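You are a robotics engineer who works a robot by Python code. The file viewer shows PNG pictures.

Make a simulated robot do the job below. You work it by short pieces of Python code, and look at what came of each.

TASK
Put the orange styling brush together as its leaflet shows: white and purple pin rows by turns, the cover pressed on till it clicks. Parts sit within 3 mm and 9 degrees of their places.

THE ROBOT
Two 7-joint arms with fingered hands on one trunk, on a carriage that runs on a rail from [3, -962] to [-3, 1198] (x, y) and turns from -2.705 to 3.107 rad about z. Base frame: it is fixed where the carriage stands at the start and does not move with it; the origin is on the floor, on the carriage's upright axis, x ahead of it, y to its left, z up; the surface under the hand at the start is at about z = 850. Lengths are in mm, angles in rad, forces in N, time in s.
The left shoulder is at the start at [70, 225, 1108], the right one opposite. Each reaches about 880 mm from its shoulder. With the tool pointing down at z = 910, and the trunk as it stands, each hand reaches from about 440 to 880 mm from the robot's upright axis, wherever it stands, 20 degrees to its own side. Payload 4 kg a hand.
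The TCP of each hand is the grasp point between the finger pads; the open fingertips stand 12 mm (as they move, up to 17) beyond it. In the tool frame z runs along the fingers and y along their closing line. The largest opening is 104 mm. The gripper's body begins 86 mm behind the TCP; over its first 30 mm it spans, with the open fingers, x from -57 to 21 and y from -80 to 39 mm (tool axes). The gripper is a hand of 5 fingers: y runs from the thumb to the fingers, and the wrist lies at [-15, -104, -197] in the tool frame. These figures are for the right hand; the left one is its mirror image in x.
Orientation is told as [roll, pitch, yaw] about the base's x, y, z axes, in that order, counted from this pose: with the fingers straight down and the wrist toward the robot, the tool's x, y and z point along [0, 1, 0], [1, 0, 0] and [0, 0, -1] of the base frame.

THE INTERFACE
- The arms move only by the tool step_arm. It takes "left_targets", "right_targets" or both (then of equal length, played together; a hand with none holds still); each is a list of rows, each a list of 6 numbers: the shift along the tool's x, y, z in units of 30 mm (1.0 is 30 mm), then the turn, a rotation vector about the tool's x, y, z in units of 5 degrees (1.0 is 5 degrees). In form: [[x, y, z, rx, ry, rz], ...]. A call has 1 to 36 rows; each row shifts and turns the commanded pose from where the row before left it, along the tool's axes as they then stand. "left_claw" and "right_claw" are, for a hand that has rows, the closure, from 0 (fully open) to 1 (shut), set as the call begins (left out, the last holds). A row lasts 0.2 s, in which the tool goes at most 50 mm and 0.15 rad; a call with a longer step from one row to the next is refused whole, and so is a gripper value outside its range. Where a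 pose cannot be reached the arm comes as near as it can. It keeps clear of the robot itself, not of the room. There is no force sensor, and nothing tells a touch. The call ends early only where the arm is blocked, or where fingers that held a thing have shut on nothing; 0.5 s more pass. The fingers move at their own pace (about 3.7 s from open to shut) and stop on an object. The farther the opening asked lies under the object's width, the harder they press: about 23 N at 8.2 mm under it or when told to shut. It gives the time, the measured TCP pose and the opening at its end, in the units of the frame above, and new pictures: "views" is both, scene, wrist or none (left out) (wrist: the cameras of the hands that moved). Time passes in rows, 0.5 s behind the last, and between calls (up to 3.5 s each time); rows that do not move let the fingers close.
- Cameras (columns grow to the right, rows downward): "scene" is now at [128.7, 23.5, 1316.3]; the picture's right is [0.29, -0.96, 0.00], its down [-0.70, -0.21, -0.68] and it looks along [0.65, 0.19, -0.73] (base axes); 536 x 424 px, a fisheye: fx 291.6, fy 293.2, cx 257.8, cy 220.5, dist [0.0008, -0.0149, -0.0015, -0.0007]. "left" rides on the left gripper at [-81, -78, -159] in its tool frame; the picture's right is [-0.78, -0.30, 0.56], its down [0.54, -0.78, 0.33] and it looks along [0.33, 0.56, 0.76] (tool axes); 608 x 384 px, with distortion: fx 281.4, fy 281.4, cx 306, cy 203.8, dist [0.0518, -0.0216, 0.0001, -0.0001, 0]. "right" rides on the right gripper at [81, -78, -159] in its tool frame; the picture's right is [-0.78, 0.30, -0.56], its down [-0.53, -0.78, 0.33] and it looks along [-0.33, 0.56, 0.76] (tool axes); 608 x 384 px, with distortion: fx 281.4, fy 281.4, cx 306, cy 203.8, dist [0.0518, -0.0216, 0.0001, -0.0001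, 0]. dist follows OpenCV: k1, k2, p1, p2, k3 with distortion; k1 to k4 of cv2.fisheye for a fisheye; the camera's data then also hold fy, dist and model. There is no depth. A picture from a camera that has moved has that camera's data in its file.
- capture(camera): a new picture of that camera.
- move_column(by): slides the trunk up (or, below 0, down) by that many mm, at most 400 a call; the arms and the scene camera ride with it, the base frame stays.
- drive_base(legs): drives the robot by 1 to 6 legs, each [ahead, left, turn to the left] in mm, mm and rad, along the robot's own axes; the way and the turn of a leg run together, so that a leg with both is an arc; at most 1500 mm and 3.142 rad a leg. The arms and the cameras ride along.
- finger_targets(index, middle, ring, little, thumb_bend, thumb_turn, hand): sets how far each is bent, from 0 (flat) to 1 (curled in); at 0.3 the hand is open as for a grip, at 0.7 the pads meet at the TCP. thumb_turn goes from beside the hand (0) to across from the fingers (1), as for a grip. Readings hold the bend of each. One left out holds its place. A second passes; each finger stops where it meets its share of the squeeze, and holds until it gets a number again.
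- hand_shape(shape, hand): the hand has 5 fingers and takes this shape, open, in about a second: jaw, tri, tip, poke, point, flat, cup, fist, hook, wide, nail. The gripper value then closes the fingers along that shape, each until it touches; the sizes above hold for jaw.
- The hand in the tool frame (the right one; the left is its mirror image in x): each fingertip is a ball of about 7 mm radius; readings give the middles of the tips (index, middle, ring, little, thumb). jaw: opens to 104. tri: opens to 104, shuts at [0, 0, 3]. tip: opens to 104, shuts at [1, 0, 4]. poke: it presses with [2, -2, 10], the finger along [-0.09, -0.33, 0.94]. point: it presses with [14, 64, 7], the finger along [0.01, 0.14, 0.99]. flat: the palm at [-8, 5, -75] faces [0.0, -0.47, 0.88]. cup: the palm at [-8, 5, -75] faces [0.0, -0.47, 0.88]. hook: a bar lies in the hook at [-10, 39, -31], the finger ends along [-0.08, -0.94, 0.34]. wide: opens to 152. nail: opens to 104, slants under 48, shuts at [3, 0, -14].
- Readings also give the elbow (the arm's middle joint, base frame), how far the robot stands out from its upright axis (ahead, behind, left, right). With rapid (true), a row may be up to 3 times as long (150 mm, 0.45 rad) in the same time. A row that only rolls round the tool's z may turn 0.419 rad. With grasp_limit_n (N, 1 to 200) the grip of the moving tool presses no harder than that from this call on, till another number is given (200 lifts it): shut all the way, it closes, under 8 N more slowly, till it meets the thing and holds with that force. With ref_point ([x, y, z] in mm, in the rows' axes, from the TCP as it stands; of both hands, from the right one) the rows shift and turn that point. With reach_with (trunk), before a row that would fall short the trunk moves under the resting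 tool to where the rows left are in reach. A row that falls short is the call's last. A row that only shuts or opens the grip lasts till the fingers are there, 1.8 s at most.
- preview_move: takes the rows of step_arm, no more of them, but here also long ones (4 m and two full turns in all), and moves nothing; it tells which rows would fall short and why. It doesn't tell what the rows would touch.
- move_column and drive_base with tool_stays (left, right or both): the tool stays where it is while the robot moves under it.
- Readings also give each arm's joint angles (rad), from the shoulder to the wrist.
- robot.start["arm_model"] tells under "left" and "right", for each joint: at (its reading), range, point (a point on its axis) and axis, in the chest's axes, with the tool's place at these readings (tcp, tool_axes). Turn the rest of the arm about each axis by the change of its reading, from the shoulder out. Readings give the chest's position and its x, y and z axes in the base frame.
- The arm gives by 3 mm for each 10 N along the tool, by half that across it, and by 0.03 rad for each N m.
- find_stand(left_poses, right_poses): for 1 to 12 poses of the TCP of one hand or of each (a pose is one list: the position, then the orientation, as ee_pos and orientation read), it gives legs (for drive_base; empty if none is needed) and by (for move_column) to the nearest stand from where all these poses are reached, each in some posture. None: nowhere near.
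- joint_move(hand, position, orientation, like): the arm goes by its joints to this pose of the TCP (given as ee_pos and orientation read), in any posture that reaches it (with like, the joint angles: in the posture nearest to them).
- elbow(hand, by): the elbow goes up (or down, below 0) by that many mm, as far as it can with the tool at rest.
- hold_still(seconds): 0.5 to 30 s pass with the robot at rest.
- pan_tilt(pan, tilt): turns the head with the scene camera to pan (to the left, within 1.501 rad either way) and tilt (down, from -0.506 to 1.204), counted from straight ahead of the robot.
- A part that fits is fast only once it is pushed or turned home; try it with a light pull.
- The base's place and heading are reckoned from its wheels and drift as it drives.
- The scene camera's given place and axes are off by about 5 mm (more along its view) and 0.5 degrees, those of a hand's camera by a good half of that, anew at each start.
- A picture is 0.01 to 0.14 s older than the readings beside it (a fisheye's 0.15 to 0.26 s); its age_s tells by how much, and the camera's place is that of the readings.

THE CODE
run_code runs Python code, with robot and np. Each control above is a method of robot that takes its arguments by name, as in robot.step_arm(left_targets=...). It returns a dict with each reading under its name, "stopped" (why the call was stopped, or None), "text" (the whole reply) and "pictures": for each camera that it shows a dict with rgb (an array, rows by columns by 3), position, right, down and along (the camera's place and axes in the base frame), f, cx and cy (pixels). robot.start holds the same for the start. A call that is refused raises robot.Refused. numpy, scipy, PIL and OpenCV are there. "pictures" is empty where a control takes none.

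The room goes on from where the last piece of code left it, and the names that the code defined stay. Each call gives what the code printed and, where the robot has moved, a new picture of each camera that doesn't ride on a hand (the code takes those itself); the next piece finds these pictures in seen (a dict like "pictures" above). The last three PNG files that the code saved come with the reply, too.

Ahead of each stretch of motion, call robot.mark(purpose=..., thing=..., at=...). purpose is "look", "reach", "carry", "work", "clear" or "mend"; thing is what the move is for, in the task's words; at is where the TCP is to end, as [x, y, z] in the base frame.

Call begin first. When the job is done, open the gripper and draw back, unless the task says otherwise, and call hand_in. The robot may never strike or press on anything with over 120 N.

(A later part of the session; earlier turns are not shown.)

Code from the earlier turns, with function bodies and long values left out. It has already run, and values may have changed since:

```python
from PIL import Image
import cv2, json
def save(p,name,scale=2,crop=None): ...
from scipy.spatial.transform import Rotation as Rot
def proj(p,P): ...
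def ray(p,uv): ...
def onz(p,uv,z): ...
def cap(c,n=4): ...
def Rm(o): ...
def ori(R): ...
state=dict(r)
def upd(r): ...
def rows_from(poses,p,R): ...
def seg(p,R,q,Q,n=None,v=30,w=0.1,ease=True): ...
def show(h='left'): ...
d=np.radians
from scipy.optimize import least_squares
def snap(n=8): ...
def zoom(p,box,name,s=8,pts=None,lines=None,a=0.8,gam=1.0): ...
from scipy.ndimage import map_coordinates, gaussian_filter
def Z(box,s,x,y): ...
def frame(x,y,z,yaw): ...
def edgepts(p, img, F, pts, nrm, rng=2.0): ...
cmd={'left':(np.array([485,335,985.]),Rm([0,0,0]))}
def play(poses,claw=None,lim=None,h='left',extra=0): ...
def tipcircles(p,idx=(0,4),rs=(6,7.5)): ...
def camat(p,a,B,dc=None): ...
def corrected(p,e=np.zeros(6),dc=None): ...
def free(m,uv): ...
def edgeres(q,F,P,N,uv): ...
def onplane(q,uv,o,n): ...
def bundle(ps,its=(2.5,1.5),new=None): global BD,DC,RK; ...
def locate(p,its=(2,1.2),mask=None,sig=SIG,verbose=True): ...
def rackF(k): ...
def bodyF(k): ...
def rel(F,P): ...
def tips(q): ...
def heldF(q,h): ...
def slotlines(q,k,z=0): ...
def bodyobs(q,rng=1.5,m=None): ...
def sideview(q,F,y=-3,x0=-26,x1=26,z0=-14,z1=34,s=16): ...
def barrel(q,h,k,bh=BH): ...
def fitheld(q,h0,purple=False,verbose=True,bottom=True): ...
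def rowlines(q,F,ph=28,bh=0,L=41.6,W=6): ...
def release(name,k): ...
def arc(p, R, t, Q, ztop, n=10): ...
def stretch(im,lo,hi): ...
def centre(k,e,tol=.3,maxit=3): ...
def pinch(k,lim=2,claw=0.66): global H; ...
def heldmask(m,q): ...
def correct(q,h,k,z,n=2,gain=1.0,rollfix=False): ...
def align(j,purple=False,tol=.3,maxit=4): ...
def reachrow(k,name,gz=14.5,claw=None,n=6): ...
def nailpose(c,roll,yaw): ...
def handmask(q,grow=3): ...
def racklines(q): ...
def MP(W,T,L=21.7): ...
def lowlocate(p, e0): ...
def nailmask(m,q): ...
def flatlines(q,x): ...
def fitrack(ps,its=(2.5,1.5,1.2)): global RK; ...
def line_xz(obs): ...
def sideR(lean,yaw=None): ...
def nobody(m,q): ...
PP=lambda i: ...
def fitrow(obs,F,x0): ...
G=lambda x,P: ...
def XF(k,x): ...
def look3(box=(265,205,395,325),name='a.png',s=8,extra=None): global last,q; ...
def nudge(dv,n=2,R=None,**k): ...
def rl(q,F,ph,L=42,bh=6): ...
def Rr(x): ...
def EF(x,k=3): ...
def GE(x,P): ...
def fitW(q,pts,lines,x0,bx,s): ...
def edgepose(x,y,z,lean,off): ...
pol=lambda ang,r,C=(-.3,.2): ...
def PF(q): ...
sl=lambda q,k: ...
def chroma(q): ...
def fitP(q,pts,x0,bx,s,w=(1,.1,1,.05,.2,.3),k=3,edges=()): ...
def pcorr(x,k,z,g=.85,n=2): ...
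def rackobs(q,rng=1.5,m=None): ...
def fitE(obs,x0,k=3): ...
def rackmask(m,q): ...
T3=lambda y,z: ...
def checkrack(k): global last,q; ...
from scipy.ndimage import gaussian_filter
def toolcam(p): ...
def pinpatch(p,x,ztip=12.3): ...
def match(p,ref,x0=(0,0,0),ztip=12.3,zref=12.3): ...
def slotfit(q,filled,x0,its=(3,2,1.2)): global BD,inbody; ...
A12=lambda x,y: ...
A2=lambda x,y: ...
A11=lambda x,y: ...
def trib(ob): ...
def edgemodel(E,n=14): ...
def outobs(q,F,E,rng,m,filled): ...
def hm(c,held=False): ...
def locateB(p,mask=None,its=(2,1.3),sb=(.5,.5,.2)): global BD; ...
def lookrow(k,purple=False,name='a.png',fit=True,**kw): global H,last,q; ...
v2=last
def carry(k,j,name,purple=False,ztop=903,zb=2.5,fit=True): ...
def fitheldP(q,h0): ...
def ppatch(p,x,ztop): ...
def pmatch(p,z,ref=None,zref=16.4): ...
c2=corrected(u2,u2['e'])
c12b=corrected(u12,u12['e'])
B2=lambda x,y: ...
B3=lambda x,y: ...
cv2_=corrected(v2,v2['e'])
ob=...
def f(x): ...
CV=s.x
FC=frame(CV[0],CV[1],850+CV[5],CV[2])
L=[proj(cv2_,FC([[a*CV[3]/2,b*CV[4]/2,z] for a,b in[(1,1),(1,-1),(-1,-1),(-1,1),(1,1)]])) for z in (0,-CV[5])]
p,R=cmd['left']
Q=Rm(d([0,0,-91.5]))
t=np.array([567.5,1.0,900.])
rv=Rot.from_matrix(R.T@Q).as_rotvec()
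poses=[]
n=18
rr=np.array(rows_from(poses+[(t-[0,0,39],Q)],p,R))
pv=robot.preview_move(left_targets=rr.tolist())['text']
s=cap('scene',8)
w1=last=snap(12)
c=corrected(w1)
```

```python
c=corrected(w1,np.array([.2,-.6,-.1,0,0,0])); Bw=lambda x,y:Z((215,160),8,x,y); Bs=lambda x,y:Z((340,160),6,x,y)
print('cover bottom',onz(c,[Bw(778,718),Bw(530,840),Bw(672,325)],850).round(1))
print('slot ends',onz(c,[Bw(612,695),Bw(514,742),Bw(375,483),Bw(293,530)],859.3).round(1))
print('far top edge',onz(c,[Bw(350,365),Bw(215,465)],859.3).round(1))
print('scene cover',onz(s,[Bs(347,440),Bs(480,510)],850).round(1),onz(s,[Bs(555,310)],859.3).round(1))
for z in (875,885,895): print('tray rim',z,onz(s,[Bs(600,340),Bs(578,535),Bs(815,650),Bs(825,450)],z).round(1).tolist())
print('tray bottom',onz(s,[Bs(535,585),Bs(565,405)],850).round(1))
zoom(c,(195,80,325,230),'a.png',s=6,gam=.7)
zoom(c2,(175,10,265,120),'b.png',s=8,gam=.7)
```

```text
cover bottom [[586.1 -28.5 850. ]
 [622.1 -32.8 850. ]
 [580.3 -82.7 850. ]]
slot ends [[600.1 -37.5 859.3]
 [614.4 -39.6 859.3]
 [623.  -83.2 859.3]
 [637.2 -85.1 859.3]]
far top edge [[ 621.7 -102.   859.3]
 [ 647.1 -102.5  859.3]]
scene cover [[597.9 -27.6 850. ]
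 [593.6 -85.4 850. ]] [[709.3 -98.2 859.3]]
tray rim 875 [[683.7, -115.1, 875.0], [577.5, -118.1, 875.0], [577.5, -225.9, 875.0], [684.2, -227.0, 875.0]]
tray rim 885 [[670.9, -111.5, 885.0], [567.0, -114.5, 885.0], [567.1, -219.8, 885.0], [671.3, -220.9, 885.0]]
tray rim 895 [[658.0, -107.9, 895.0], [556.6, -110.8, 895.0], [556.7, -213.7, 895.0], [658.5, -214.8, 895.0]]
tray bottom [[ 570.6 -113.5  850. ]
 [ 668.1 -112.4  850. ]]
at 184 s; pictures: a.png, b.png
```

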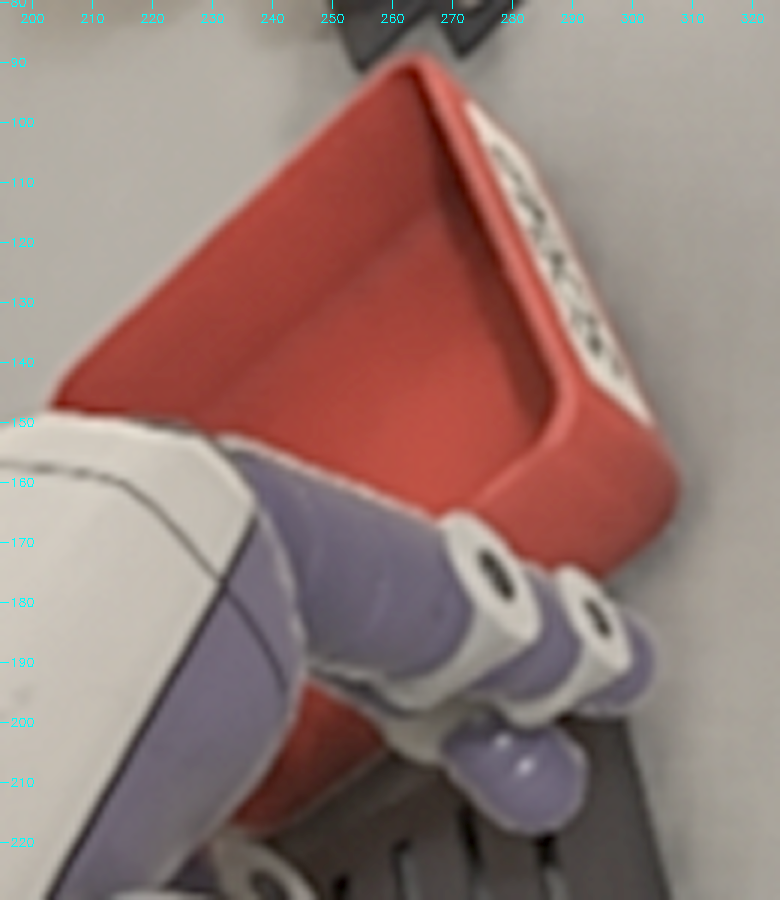

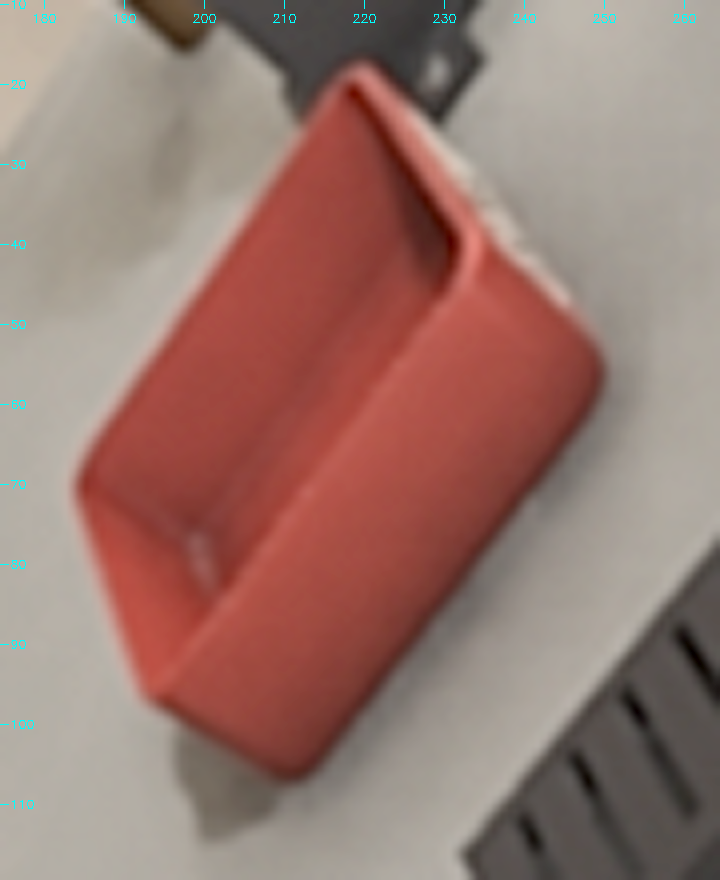

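```python
p,R=cmd['left']; Q=Rm(d([0,0,-74])); t=np.array([622.,-61.5,875.])
poses=seg(p,R,t+[0,0,5],Q,n=12)+[(t+[0,0,2],Q),(t,Q)]
pv=robot.preview_move(left_targets=rows_from(poses+[(t-[0,0,8],Q),(t+[-60,30,-8],Q)],p,R))['text']; print(pv[:300])
assert pv.startswith('every')
robot.mark(purpose="reach",thing="cover, to slide it clear of the tray",at=[622,-61.5,868.5])
play(poses,claw=0.8,lim=200,extra=1); print(state['stands out'])
w2=last=snap(12); c=corrected(w2,np.array([.2,-.6,-.1,0,0,0])); zoom(c,(230,170,400,320),'a.png',s=6,gam=.5)
```

```text
every row is in reach
left fingertips at the last pose, as now bent (base frame): [[569.0, -87.0, 864.0], [584.0, -79.0, 864.0], [583.0, -17.0, 924.0], [595.0, -13.0, 930.0], [545.0, 26.0, 866.0]]
t 187.2 stop None pos [621.1, -60.7, 876.4] err [-0.9, 0.8, 1.4] [-0.19, 0.24, -0.26] gap 22.8 tips [[-7.4, 16.9, 4.2], [0.4, -18.5, 2.8]]
  !! left joints allow a turn about the tool's z of [0.873, -2.618]
[688.0, 228.0, 1418.0, 1182.0]
at 187 s; pictures: scene, a.png
```

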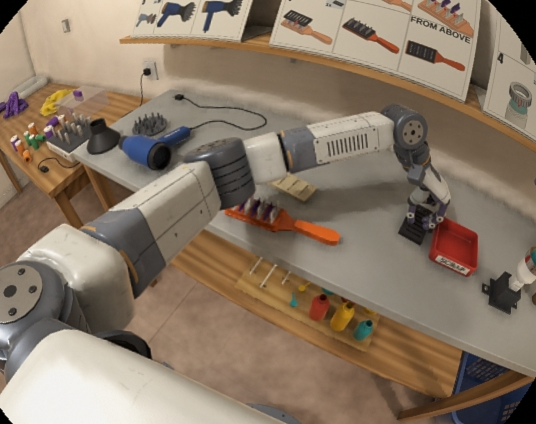

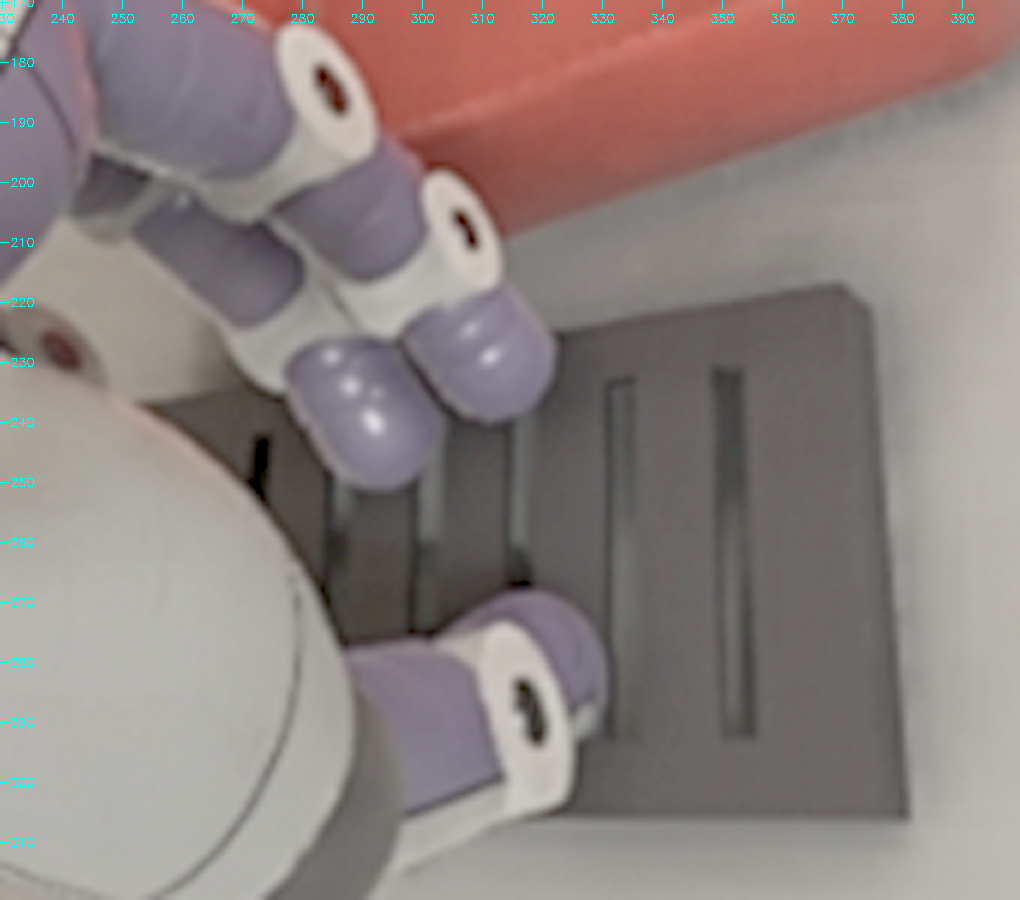

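```python
Bw2=lambda x,y:Z((230,170),6,x,y)
c1_=corrected(w1,np.array([.2,-.6,-.1,0,0,0]))
# params: x,y,yaw,ztop,L/2,W/2,h,slot half len, slot half width
def cpts(x):
    a,b,h,sl_,sw=x[4:]
    return [(c,Bw2(840,283),(-a,-b,0)),(c,Bw2(873,312),(-a,-b,-h)),(c,Bw2(910,819),(-a,b,-h)),(c,Bw2(712,370),(-42+sw,-sl_,0)),(c,Bw2(742,367),(-42-sw,-sl_,0)),(c,Bw2(722,741),(-42+sw,sl_,0)),(c,Bw2(757,741),(-42-sw,sl_,0)),(c,Bw2(605,381),(-28+sw,-sl_,0)),(c,Bw2(636,378),(-28-sw,-sl_,0)),(c,Bw2(607,740),(-28+sw,sl_,0)),(c,Bw2(262,436),(28,-sl_,0)),(c1_,Bw(778,718),(-a,b,-h)),(c1_,Bw(612,697),(-42,sl_,0)),(c1_,Bw(375,482),(-14,-sl_,0)),(c1_,Bw(293,528),(0,-sl_,0))]
def f(x):
    F=frame(x[0],x[1],x[3],x[2]); return np.concatenate([proj(c_,F(P))[0]-uv for c_,uv,P in cpts(x)])
s_=least_squares(f,[639,-64,-7,859.3,57,28.8,9.3,20.5,2]); print(s_.x.round(2),np.std(s_.fun)); CX=s_.x
FC=frame(CX[0],CX[1],CX[3],CX[2]); a,B=c['tool']; print(a,rel(FC,a+np.array(state['left_fingertips'])[[0,1,4]]@B.T).round(1))
```

```text
[637.23 -61.28  -7.28 862.93  56.25  27.83   9.83  20.62   1.98] 0.3107507352060388
[620.83563011 -61.86354456 876.41639939] [[-16.4 -21.1   9.4]
 [ -0.8 -15.9  10. ]
 [-23.1  14.5  10.7]]
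at 187 s; pictures: none, as the robot has not moved
```

```python
def rect(c,F,xr,yr,st=.1):
    xs=np.arange(*xr,st); ys=np.arange(*yr,st); X,Y=np.meshgrid(xs,ys); uv=proj(c,F(np.c_[X.ravel(),Y.ravel(),0*X.ravel()]))
    return xs,ys,map_coordinates(c['rgb'].astype(float).mean(2),uv.T[::-1],order=3).reshape(X.shape)
xs,ys,I=rect(c,FC,(-66,36),(-34,36))
Image.fromarray(stretch(I,20,75)).save('a.png')
import matplotlib
```

```text
Traceback (most recent call last):
  File "code150", line 7, in <module>
    import matplotlib
ModuleNotFoundError: No module named 'matplotlib'
at 187 s; pictures: a.png
```

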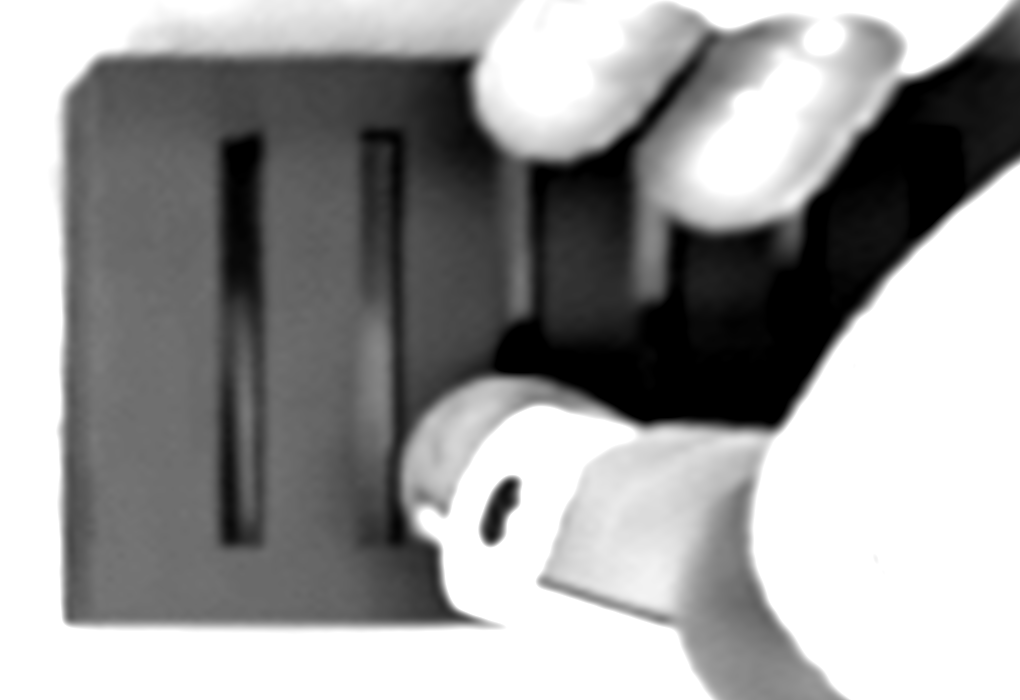

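```python
LI=np.log(I.clip(1)+3); Image.fromarray(stretch(LI-gaussian_filter(LI,30),-.35,.35)).save('a.png')
for y0,y1 in ((-18,-12),(-10,-5),(-2,3),(3,7)):
    v=LI[(ys>y0)&(ys<y1)].mean(0); g=np.gradient(v,xs)
    from scipy.signal import find_peaks
    print(y0,[(round(xs[i],1),round(g[i],2)) for i in find_peaks(np.abs(g),height=.08)[0]])
```

```text
-18 [(np.float64(-62.3), np.float64(-0.08)), (np.float64(-59.6), np.float64(-0.43)), (np.float64(-43.7), np.float64(-0.42)), (np.float64(-40.2), np.float64(0.36)), (np.float64(-29.9), np.float64(-0.26)), (np.float64(-28.4), np.float64(0.09)), (np.float64(-26.9), np.float64(-0.31)), (np.float64(-25.8), np.float64(0.36)), (np.float64(-16.1), np.float64(0.15)), (np.float64(-13.0), np.float64(-0.41)), (np.float64(-11.5), np.float64(0.19)), (np.float64(-2.7), np.float64(0.4)), (np.float64(1.9), np.float64(0.1)), (np.float64(14.9), np.float64(-0.34)), (np.float64(17.6), np.float64(-0.19)), (np.float64(26.2), np.float64(-0.92)), (np.float64(28.7), np.float64(0.95)), (np.float64(33.2), np.float64(0.21))]
-10 [(np.float64(-59.5), np.float64(-0.55)), (np.float64(-43.8), np.float64(-0.38)), (np.float64(-40.0), np.float64(0.39)), (np.float64(-30.0), np.float64(-0.15)), (np.float64(-26.9), np.float64(-0.28)), (np.float64(-25.8), np.float64(0.35)), (np.float64(-14.9), np.float64(0.16)), (np.float64(-12.8), np.float64(-0.39)), (np.float64(-11.6), np.float64(0.2)), (np.float64(-2.8), np.float64(0.25)), (np.float64(0.8), np.float64(-0.53)), (np.float64(2.5), np.float64(0.19)), (np.float64(14.3), np.float64(-0.31)), (np.float64(16.0), np.float64(0.33)), (np.float64(24.7), np.float64(0.31))]
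-2 [(np.float64(-62.7), np.float64(-0.08)), (np.float64(-59.6), np.float64(-0.6)), (np.float64(-44.0), np.float64(-0.19)), (np.float64(-42.5), np.float64(0.15)), (np.float64(-40.9), np.float64(-0.2)), (np.float64(-39.6), np.float64(0.28)), (np.float64(-26.8), np.float64(-0.46)), (np.float64(-25.7), np.float64(0.28)), (np.float64(-15.8), np.float64(-0.44)), (np.float64(-12.0), np.float64(0.29)), (np.float64(0.4), np.float64(-0.33)), (np.float64(2.0), np.float64(0.38)), (np.float64(11.6), np.float64(-0.12)), (np.float64(14.1), np.float64(-0.34)), (np.float64(15.7), np.float64(0.64)), (np.float64(20.1), np.float64(0.13))]
3 [(np.float64(-62.5), np.float64(-0.1)), (np.float64(-59.7), np.float64(-0.68)), (np.float64(-58.4), np.float64(0.1)), (np.float64(-43.9), np.float64(-0.32)), (np.float64(-42.5), np.float64(0.32)), (np.float64(-40.8), np.float64(-0.27)), (np.float64(-39.5), np.float64(0.24)), (np.float64(-30.3), np.float64(0.09)), (np.float64(-26.7), np.float64(-0.51)), (np.float64(-25.6), np.float64(0.24)), (np.float64(-22.2), np.float64(0.1)), (np.float64(-19.3), np.float64(0.09)), (np.float64(-10.4), np.float64(-0.16)), (np.float64(-8.4), np.float64(-0.09)), (np.float64(-6.2), np.float64(-0.18)), (np.float64(-4.6), np.float64(-0.14)), (np.float64(-2.6), np.float64(0.15)), (np.float64(0.7), np.float64(-0.41)), (np.float64(1.9), np.float64(0.47)), (np.float64(14.6), np.float64(0.62)), (np.float64(19.9), np.float64(0.18))]
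at 187 s; pictures: a.png
```

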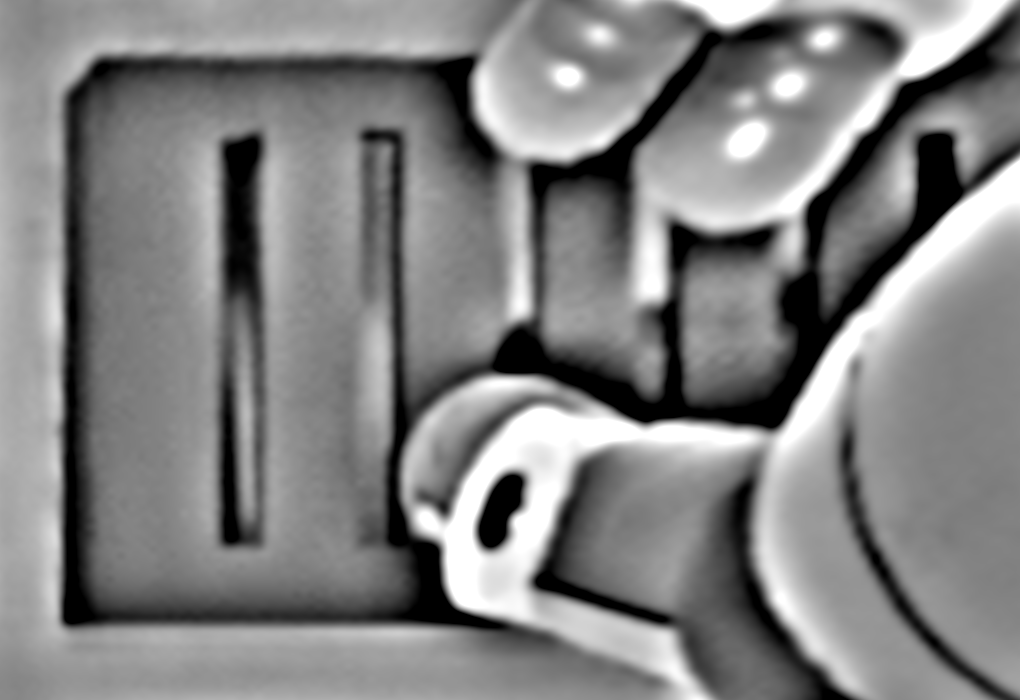

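```python
p,R=cmd['left']; p1=np.array([p[0],p[1],867.8]); p2=p1+[-58,32,0.2]
robot.mark(purpose="work",thing="slide the cover clear of the tray",at=p2.round(1).tolist())
play(seg(p,R,p1,R,n=3)+[(p1,R)]+seg(p1,R,p2,R,n=9),extra=1)
w3=last=snap(12); c=corrected(w3,np.array([.2,-.6,-.1,0,0,0])); zoom(c,(230,170,400,320),'a.png',s=6,gam=.5); print(c['tool'][0],state['left_fingertips'])
```

```text
t 190.3 stop None pos [564.8, -28.8, 872.7] err [0.8, 0.7, 4.7] [-0.09, -0.09, -0.08] gap 21.6 tips [[-9.5, 18.2, 4.2], [0.4, -18.5, 2.8]]
  !! left joints allow a turn about the tool's z of [1.745, -3.491]
[564.08531026 -30.06432141 871.82152382] [[-9.5, 18.2, 4.2], [9.1, 17.1, 4.2], [25.7, -7.3, -55.0], [36.4, -7.6, -62.5], [0.4, -18.5, 2.8]]
at 190 s; pictures: scene, a.png
```

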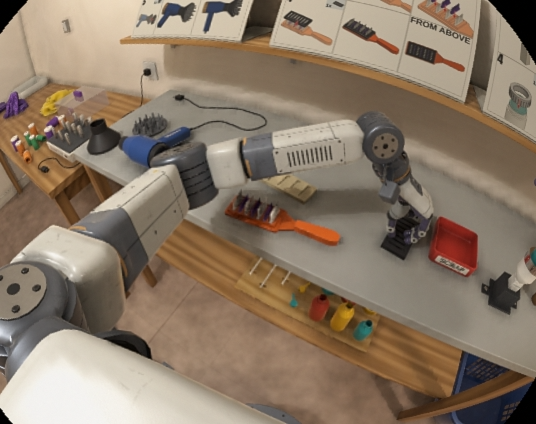

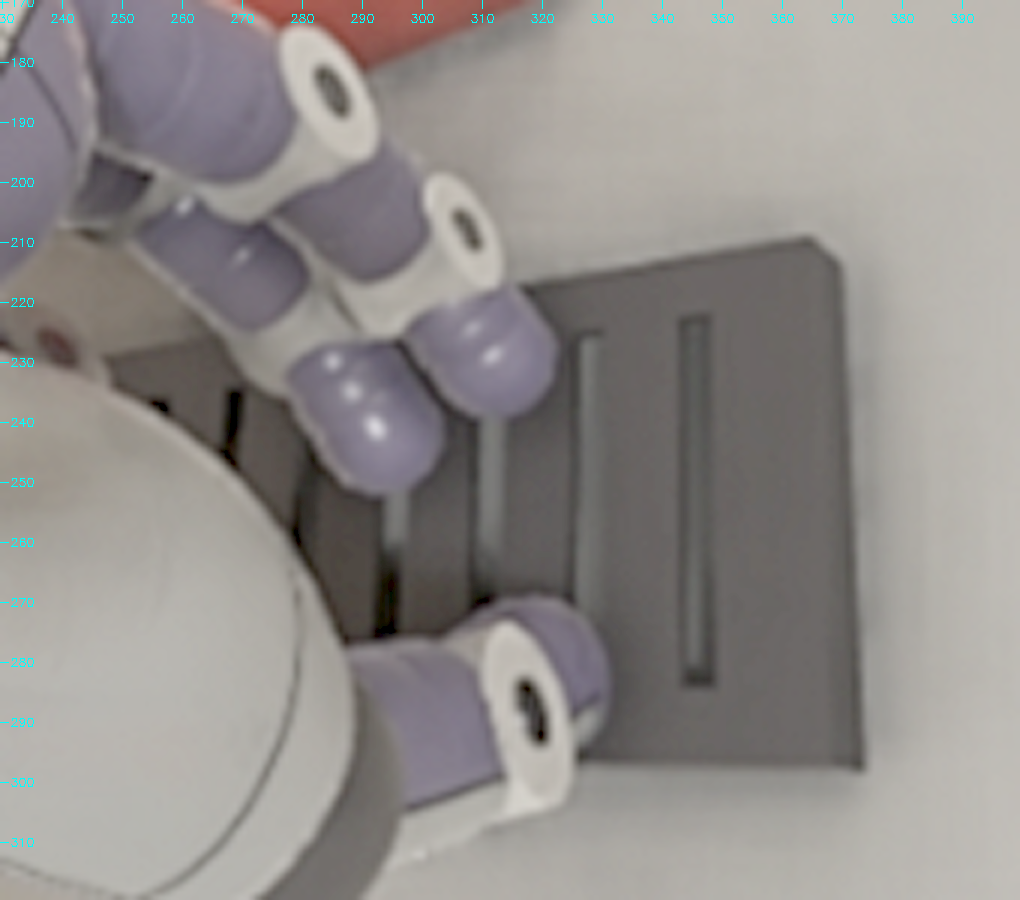

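```python
CL,CW,CH,SL,SWc=56.7,28.5,10.3,20.8,2.1
def covmodel():
    P=[];N=[];K=[]
    for sg in (-1,1):
        for t in np.linspace(-54,54,37): P.append([t,sg*CW,0]);N.append([0,sg,0]);K.append(0)
        for t in np.linspace(-26,26,20): P.append([sg*CL,t,0]);N.append([sg,0,0]);K.append(0)
    for k in range(7):
        for t in np.linspace(-18,18,9): P.append([(k-3)*14+SWc,t,0]);N.append([1,0,0]);K.append(1)
    return np.array(P,float),np.array(N,float),np.array(K)
def CF(x):
    R=Rot.from_euler('xyz',x[3:6],degrees=True).as_matrix(); return lambda P: np.atleast_2d(np.array(P,float))@R.T+x[:3]
def trimask(q):
    m=np.zeros((384,608),np.uint8); a,B=q['tool']; ft=np.array(q['st']['left_fingertips'])
    cv2.fillPoly(m,[np.array([[0,140],[240,140],[250,195],[252,235],[275,255],[290,285],[290,335],[0,383]])],1)
    cs=tipcircles(q,(0,1,4),(8.5,8.5,9.5))
    for c_,base in zip(cs,([[240,150],[292,170],[250,195]],[[245,200],[270,195]],[[280,285],[275,335],[300,325]])):
        cv2.fillConvexPoly(m,cv2.convexHull(np.vstack([c_,base]+([c_+[-3,10]] if len(base)==3 and base[0][0]==280 else [])).round().astype(np.int32)),1)
    return m
def covobs(q,x,rng,m):
    P,N,K=covmodel(); F=CF(x); v=rel(F,q['position'])-P; P=P.copy(); P[(K==0)&((v*N).sum(1)>0),2]=-CH
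    im=q['rgb'].astype(float); uv,g=edgepts(q,im[:,:,0],F,P,N,rng); ok=g>12
    uv2,g2=edgepts(q,np.log(im.mean(2)+3),F,P,N,min(rng,1.5)); uv[K==1]=uv2[K==1]; ok[K==1]=g2[K==1]>.12
    return P,N,K,uv,ok&free(m,uv)
def fitcov(q,x0,free_=(0,1,2,5),its=(4,2,1.2),sig=(50,50,1,.3,.3,20),slots=True,m=None):
    x=np.array(x0,float); x0=x.copy(); fr=list(free_); m=trimask(q) if m is None else m
    for rng in its:
        P,N,K,uv,ok=covobs(q,x,rng,m)
        if rng>2 or not slots: ok&=K==0
        def f(y):
            z=x.copy(); z[fr]=y; return np.r_[np.arcsinh(edgeres(q,CF(z),P[ok],N[ok],uv[ok])/.3)*.5,(z-x0)/sig]
        s=least_squares(f,x[fr]); x[fr]=s.x
    q['cpts']=uv[ok]; print('cover',x.round(2).tolist(),'n',(ok&(K==0)).sum(),(ok&(K==1)).sum(),np.std(s.fun).round(2)); return x
def covlines(q,x):
    F=CF(x); sq=[(1,1),(1,-1),(-1,-1),(-1,1),(1,1)]
    return [proj(q,F([[a*CL,b*CW,z] for a,b in sq])) for z in (0,-CH)]+[proj(q,F([[(k-3)*14+a*SWc,b*SL,0] for a,b in sq])) for k in range(7)]
XC=fitcov(c,[582,-33.5,861,0,0,-7],its=(6,3,1.5,1.2))
zoom(c,(230,170,400,320),'a.png',s=6,gam=.5,lines=covlines(c,XC),pts=c['cpts'])
```

```text
cover [583.34, -36.38, 860.34, 0.0, 0.0, -8.22] n 43 26 0.34
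at 190 s; pictures: a.png
```

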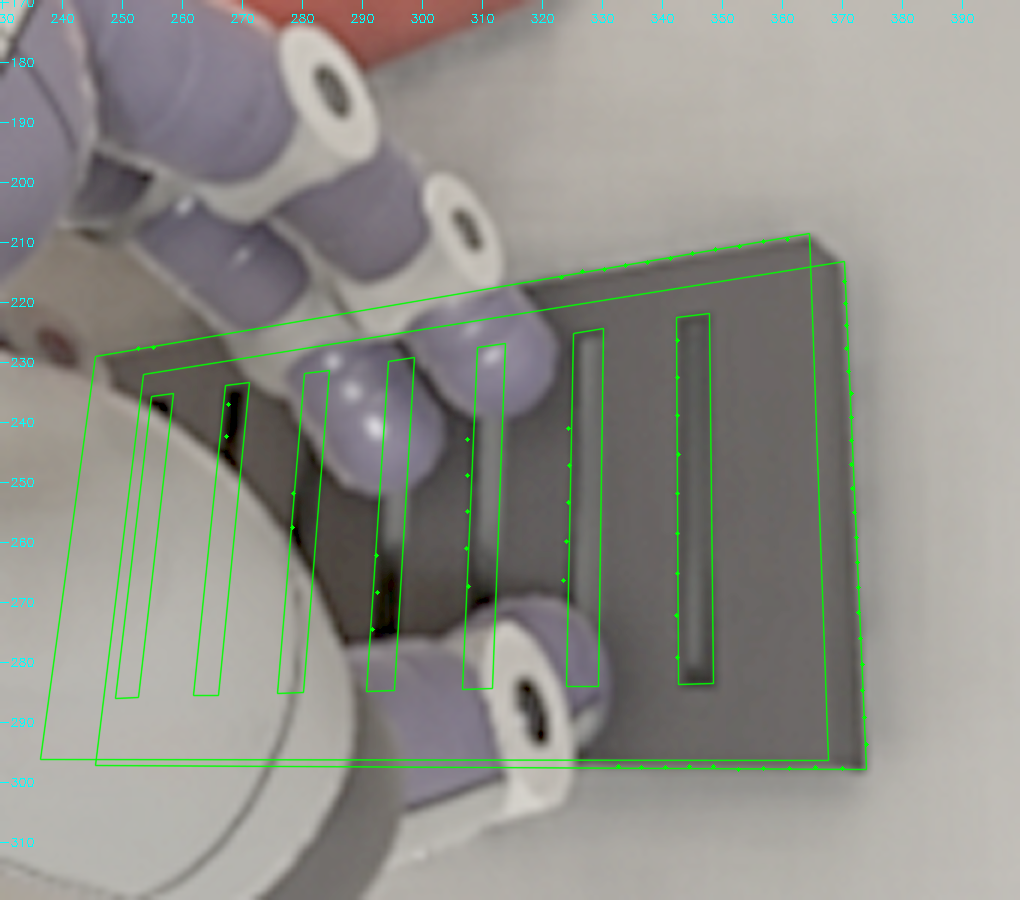

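```python
p,R=cmd['left']; Q=Rm(d([0,0,XC[5]-90.5])); t=np.array([XC[0]+.8,XC[1]+.3,862.0])
robot.mark(purpose="reach",thing="cover",at=t.round(1).tolist())
up=p+[0,0,10]; hv=np.array([t[0],t[1],880.])
poses=[(p+[0,0,6],R),(up,R)]+seg(up,R,hv,Q,n=9)+seg(hv,Q,t,Q,n=5)
pv=robot.preview_move(left_targets=rows_from(poses,p,R))['text']; assert pv.startswith('every'),pv
play(poses,claw=0.29,extra=1); print(state['stands out'],state['left_fingertips'])
def lookcov(x0,**k):
    global last,c,XC
    last=snap(12); c=corrected(last,np.array([.2,-.6,-.1,0,0,0])); XC=fitcov(c,x0,**k); a,B=c['tool']
    print('tool',a.round(2),np.degrees(ori(B)).round(2),'tcp in cover',rel(CF(XC),a).round(2),'tips',rel(CF(XC),a+np.array(state['left_fingertips'])[[0,1,4]]@B.T).round(1).tolist())
    zoom(c,(230,170,400,330),'a.png',s=6,gam=.5,lines=covlines(c,XC),pts=c['cpts'])
lookcov(XC,its=(6,3,1.5,1.2)); w4=last
```

```text
t 194.0 stop None pos [583.5, -35.8, 862.5] err [-0.6, 0.3, 0.5] [-0.06, 0.01, -0.12] gap 74.6 tips [[-8.9, 44.5, 3.8], [0.3, -44.8, 3.1]]
  !! left joints allow a turn about the tool's z of [1.047, -3.665]
[670.0, 228.0, 1418.0, 1182.0] [[-8.9, 44.5, 3.8], [9.6, 43.9, 4.5], [25.7, -7.3, -55.0], [36.4, -7.6, -62.5], [0.3, -44.8, 3.1]]
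cover [582.91, -39.0, 860.34, 0.0, 0.0, -9.35] n 3 0 0.02
tool [583.11 -35.63 862.13] [-7.000e-02 -1.200e-01 -9.889e+01] tcp in cover [[-0.35  3.36  1.79]] tips [[-8.9, -41.2, -1.9], [9.6, -40.5, -2.6], [-0.4, 48.2, -1.4]]
at 194 s; pictures: scene, a.png
```

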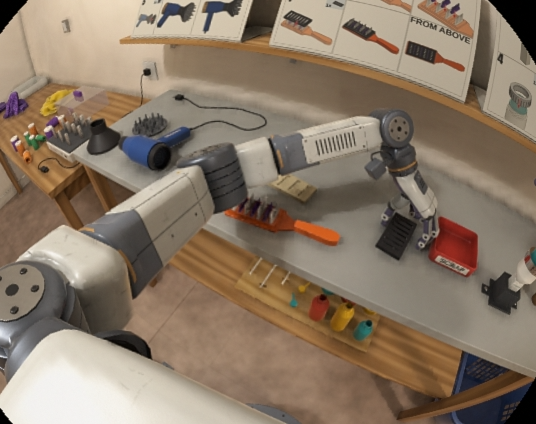

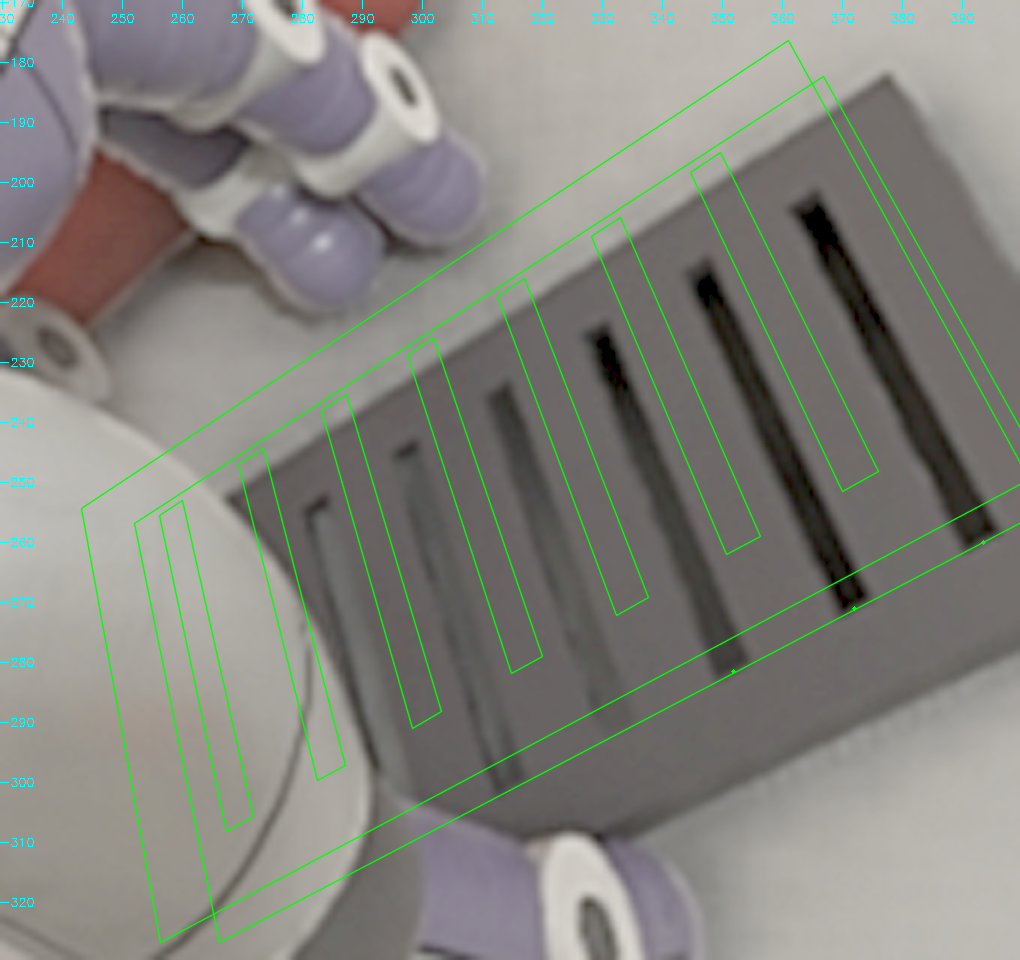

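```python
k0=onz(c,[Bw2(890,72),Bw2(230,497)],860.5); yw=np.degrees(np.arctan2(*(k0[1]-k0[0])[[1,0]])); x0=np.r_[k0[0]+Rot.from_euler('z',yw,degrees=True).apply([CL,CW,0]),0,0,yw]; print(x0)
def lookcov(x0,box=(250,170,440,340),**k):
    global last,c,XC
    last=snap(12); c=corrected(last,np.array([.2,-.6,-.1,0,0,0])); XC=fitcov(c,x0,**k); a,B=c['tool']
    print('tool',a.round(2),np.degrees(ori(B)).round(2),'tcp in cover',rel(CF(XC),a).round(2),'tips',rel(CF(XC),a+np.array(state['left_fingertips'])[[0,1,4]]@B.T).round(1).tolist())
    zoom(c,box,'a.png',s=6,gam=.5,lines=covlines(c,XC),pts=c['cpts'])
lookcov(x0,its=(3,1.5,1.2)); w4=last
s=cap('scene',8); zoom(s,(360,185,460,275),'b.png',s=9,gam=.7)
```

```text
[576.77529005 -26.65920626 860.5          0.           0.
  -9.11619236]
cover [576.86, -26.86, 860.88, 0.0, 0.0, -9.39] n 71 42 0.55
tool [583.11 -35.63 862.13] [-7.000e-02 -1.200e-01 -9.889e+01] tcp in cover [[ 7.6  -7.63  1.25]] tips [[-0.9, -52.2, -2.4], [17.6, -51.5, -3.2], [7.5, 37.2, -1.9]]
at 194 s; pictures: a.png, b.png
```

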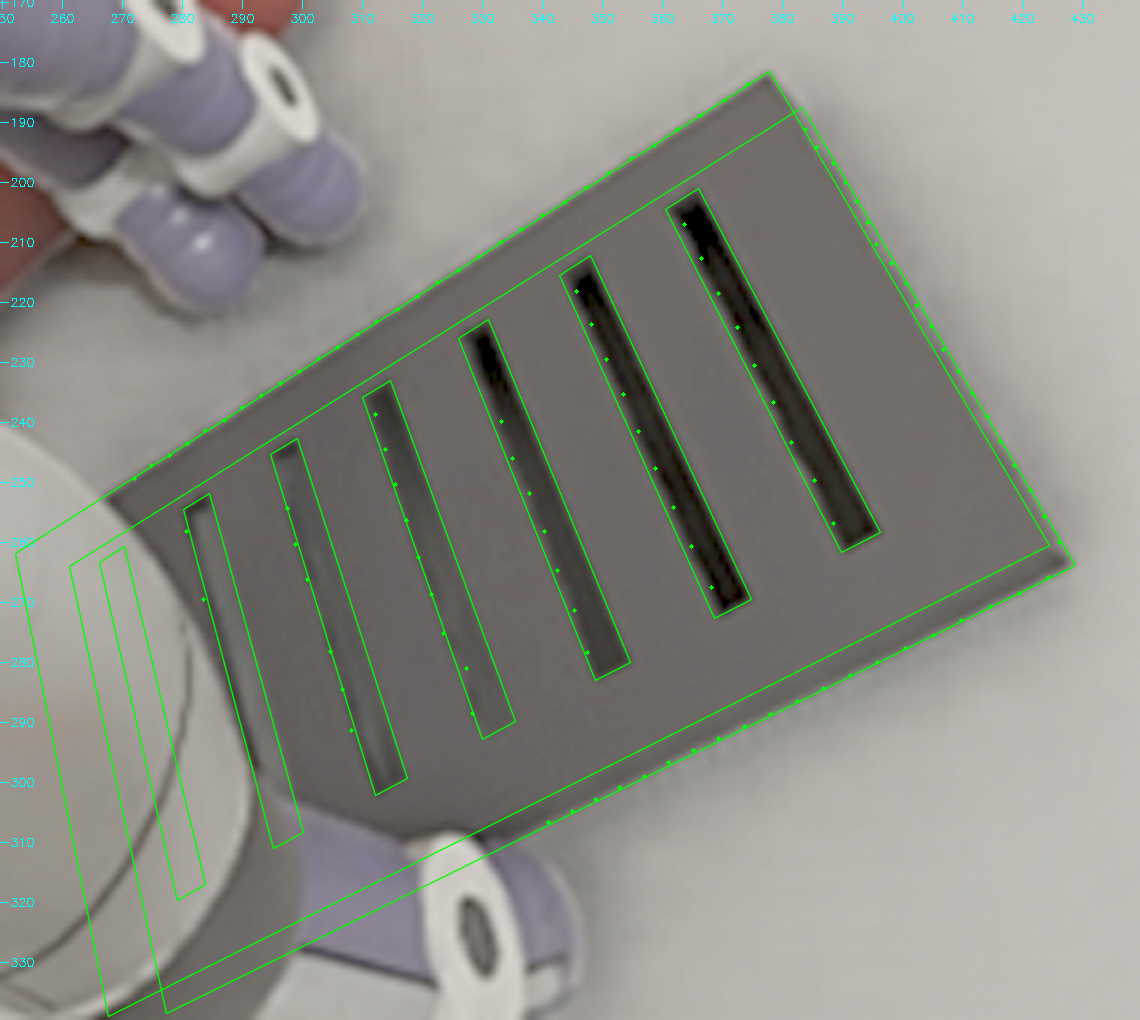

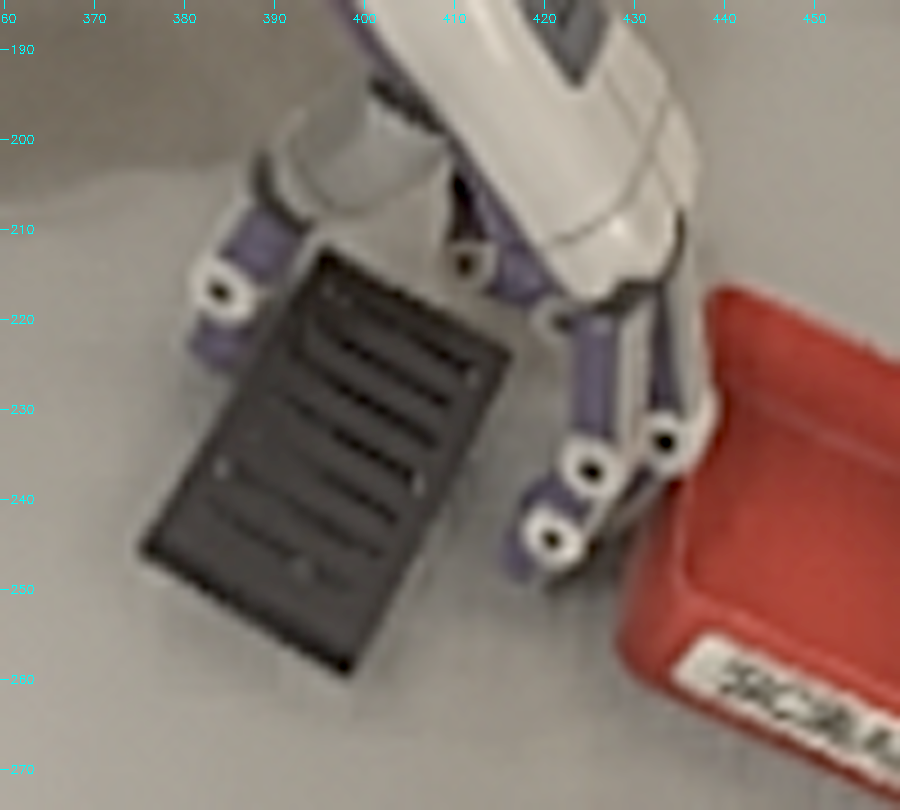

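```python
p,R=cmd['left']; Rc=Rot.from_euler('z',XC[5],degrees=True); Q=Rm(d([0,0,XC[5]-90]))
play([(p+Rc.apply([-1,2.5,.4]),R),(p+Rc.apply([-5,6,.4]),Q),(p+Rc.apply([-7.6,7.6,0]),Q)],claw=0.36,extra=1)
lookcov(XC,its=(3,1.5,1.2)); w5=last
e=rel(CF(XC),c['tool'][0])[0]
if np.abs(e[:2]).max()<1.8 and e[2]<2.1:
    play([],claw=0.62,lim=15,extra=1); lookcov(XC,its=(3,1.5,1.2)); w6=last; print(state['left_fingertips'])
```

```text
t 195.3 stop None pos [576.4, -26.7, 863.2] err [-1.5, 0.6, 1.2] [-0.03, 0.18, 0.09] gap 66.5 tips [[-9.2, 40.9, 4.2], [-0.3, -40.5, 3.2]]
  !! left joints allow a turn about the tool's z of [1.222, -3.84]
cover [576.86, -26.86, 860.88, 0.0, 0.0, -9.39] n 0 0 0.0
tool [576.69 -27.23 862.47] [ -0.11  -0.14 -99.31] tcp in cover [[-0.11 -0.39  1.59]] tips [[-9.3, -41.3, -2.5], [8.5, -41.2, -1.5], [-0.5, 40.1, -1.7]]
t 196.5 stop None pos [576.4, -26.8, 863.2] err [-1.5, 0.5, 1.2] [-0.03, 0.18, 0.09] gap 51.3 tips [[-8.9, 33.5, 4.6], [0.4, -34.4, 2.8]]
  !! left joints allow a turn about the tool's z of [1.222, -3.84]
cover [576.07, -27.58, 862.21, 0.0, 0.0, -8.92] n 34 0 0.24
tool [576.51 -27.49 862.5 ] [ -0.13  -0.12 -99.35] tcp in cover [[0.42 0.16 0.29]] tips [[-8.7, -33.3, -4.2], [8.4, -32.8, -2.5], [1.1, 34.5, -2.6]]
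[[-8.9, 33.5, 4.6], [8.2, 32.9, 2.8], [23.4, -6.9, -59.5], [35.8, -8.4, -65.9], [0.4, -34.4, 2.8]]
at 196 s; pictures: scene, a.png
```

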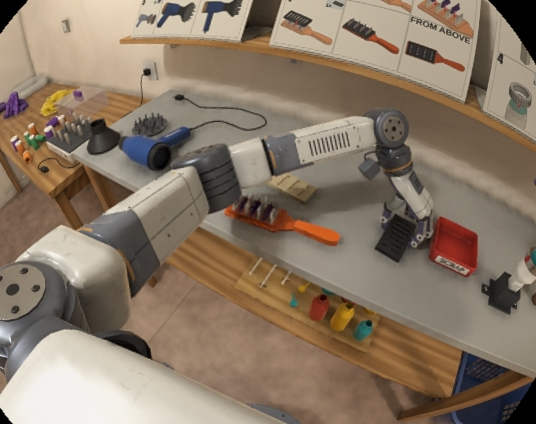

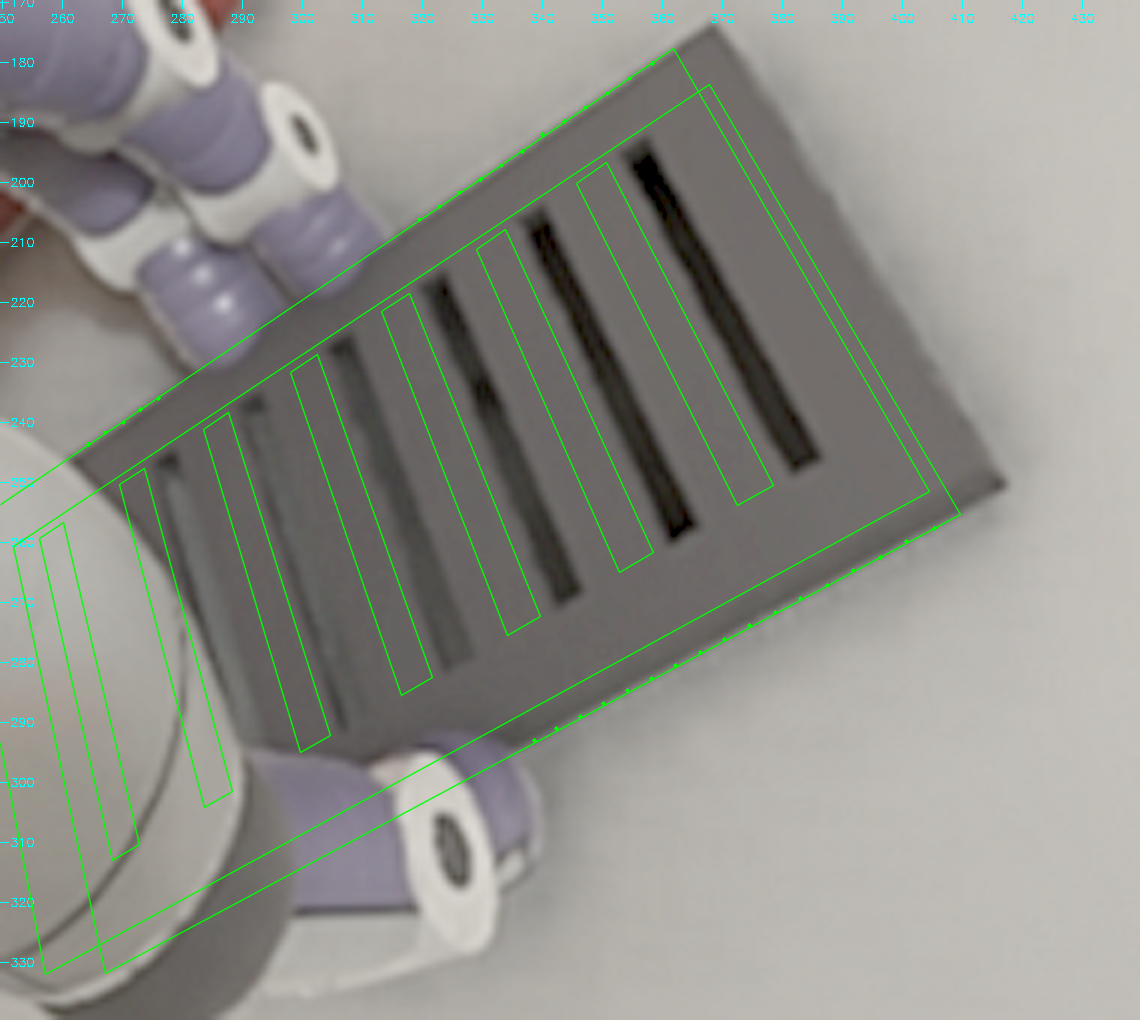

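```python
def covobs(q,x,rng,m):
    P,N,K=covmodel(); F=CF(x); v=rel(F,q['position'])-P; P=P.copy(); P[(K==0)&((v*N).sum(1)>0),2]=-CH
    im=q['rgb'].astype(float); uv,g=edgepts(q,im[:,:,0],F,P,N,rng); ok=g>12
    uv2,g2=edgepts(q,im.mean(2),F,P,N,min(rng,1.5)); uv[K==1]=uv2[K==1]; ok[K==1]=g2[K==1]>8
    return P,N,K,uv,ok&free(m,uv)
def covmodel():
    P=[];N=[];K=[]
    for sg in (-1,1):
        for t in np.linspace(-54,54,37): P.append([t,sg*CW,0]);N.append([0,sg,0]);K.append(0)
        for t in np.linspace(-26,26,20): P.append([sg*CL,t,0]);N.append([sg,0,0]);K.append(0)
        for k in range(7):
            for t in np.linspace(-18,18,7): P.append([(k-3)*14+sg*SWc,t,0]);N.append([sg,0,0]);K.append(1)
            for t in (-.4,.4): P.append([(k-3)*14+t,sg*SL,0]);N.append([0,sg,0]);K.append(1)
    return np.array(P,float),np.array(N,float),np.array(K)
lookcov([571.3,-27.3,860.9,0,0,-9],its=(3,1.5,1.2)); w6=last; c6=c; X6=XC.copy()
# joint fit of the cover's sizes over the three close pictures
e0=np.array([.2,-.6,-.1,0,0,0]); cs=[corrected(w,e0) for w in (w2,w3,w4)]+[c6]
Xs=[fitcov(cs[0],[638.3,-62,860.9,0,0,-7.3]),fitcov(cs[1],[583.34,-36.38,860.34,0,0,-8.22]),fitcov(cs[2],[576.86,-26.86,860.88,0,0,-9.39]),X6]
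for it in range(2):
    obs=[covobs(c_,x,1.2,trimask(c_)) for c_,x in zip(cs,Xs)]; d0=np.array([CL,CW,CH,SL,SWc])
    def f(y):
        out=[(y[2]-d0[2])/.5+np.zeros(1)]
        for i,(c_,(P,N,K,uv,ok)) in enumerate(zip(cs,obs)):
            x=np.array([*y[5+4*i:8+4*i],0,0,y[8+4*i]]); dd=y[:5]-d0; P=P+N*np.where(K==0,np.where(N[:,0]!=0,dd[0],dd[1]),np.where(N[:,0]!=0,dd[4],dd[3]))[:,None]; P[P[:,2]<0,2]=-y[2]
            out.append(np.arcsinh(edgeres(c_,CF(x),P[ok],N[ok],uv[ok])/.3)*.5)
        return np.concatenate(out)
    s_=least_squares(f,np.r_[d0,np.concatenate([x[[0,1,2,5]] for x in Xs])]); CL,CW,CH,SL,SWc=s_.x[:5]; Xs=[np.array([*s_.x[5+4*i:8+4*i],0,0,s_.x[8+4*i]]) for i in range(4)]
    print(s_.x.round(2).tolist(),np.std(s_.fun))
X6=Xs[3]; fitcov(c6,X6,free_=range(6),its=(1.2,),sig=(50,50,2,3,3,20))
tc=camat(w6,np.zeros(3),np.eye(3)); r_=ray(tc,[Z((250,170),6,452,850)])[0]; print('thumb hub',[(tc['position']+r_*(xx-tc['position'][0])/r_[0]).round(1) for xx in (-9,-10,-11,-12)])
```

```text
cover [570.68, -26.7, 862.21, 0.0, 0.0, -8.81] n 59 78 0.46
tool [576.51 -27.49 862.5 ] [ -0.13  -0.12 -99.35] tcp in cover [[5.88 0.11 0.28]] tips [[-3.3, -33.3, -4.2], [13.8, -32.9, -2.5], [6.6, 34.5, -2.6]]
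cover [638.23, -61.93, 861.28, 0.0, 0.0, -7.15] n 50 31 0.32
cover [583.3, -36.26, 860.4, 0.0, 0.0, -8.1] n 43 30 0.34
cover [576.89, -26.83, 860.97, 0.0, 0.0, -9.37] n 71 74 0.4
[56.21, 28.38, 10.51, 20.82, 1.88, 637.59, -61.62, 862.21, -7.08, 582.68, -35.94, 861.2, -8.05, 576.51, -26.49, 861.62, -9.33, 570.29, -26.32, 862.89, -8.79] 0.3559574700064787
[56.19, 28.37, 10.62, 20.82, 1.88, 637.65, -61.65, 862.14, -7.1, 582.7, -35.89, 861.22, -7.99, 576.51, -26.49, 861.63, -9.32, 570.28, -26.34, 862.88, -8.79] 0.3510098583324054
cover [570.32, -26.41, 862.68, -0.38, -0.04, -8.79] n 59 78 0.32
thumb hub [array([ -9. , -42.5, -20.3]), array([-10. , -43. , -22.2]), array([-11. , -43.5, -24.1]), array([-12. , -43.9, -26. ])]
at 196 s; pictures: a.png
```

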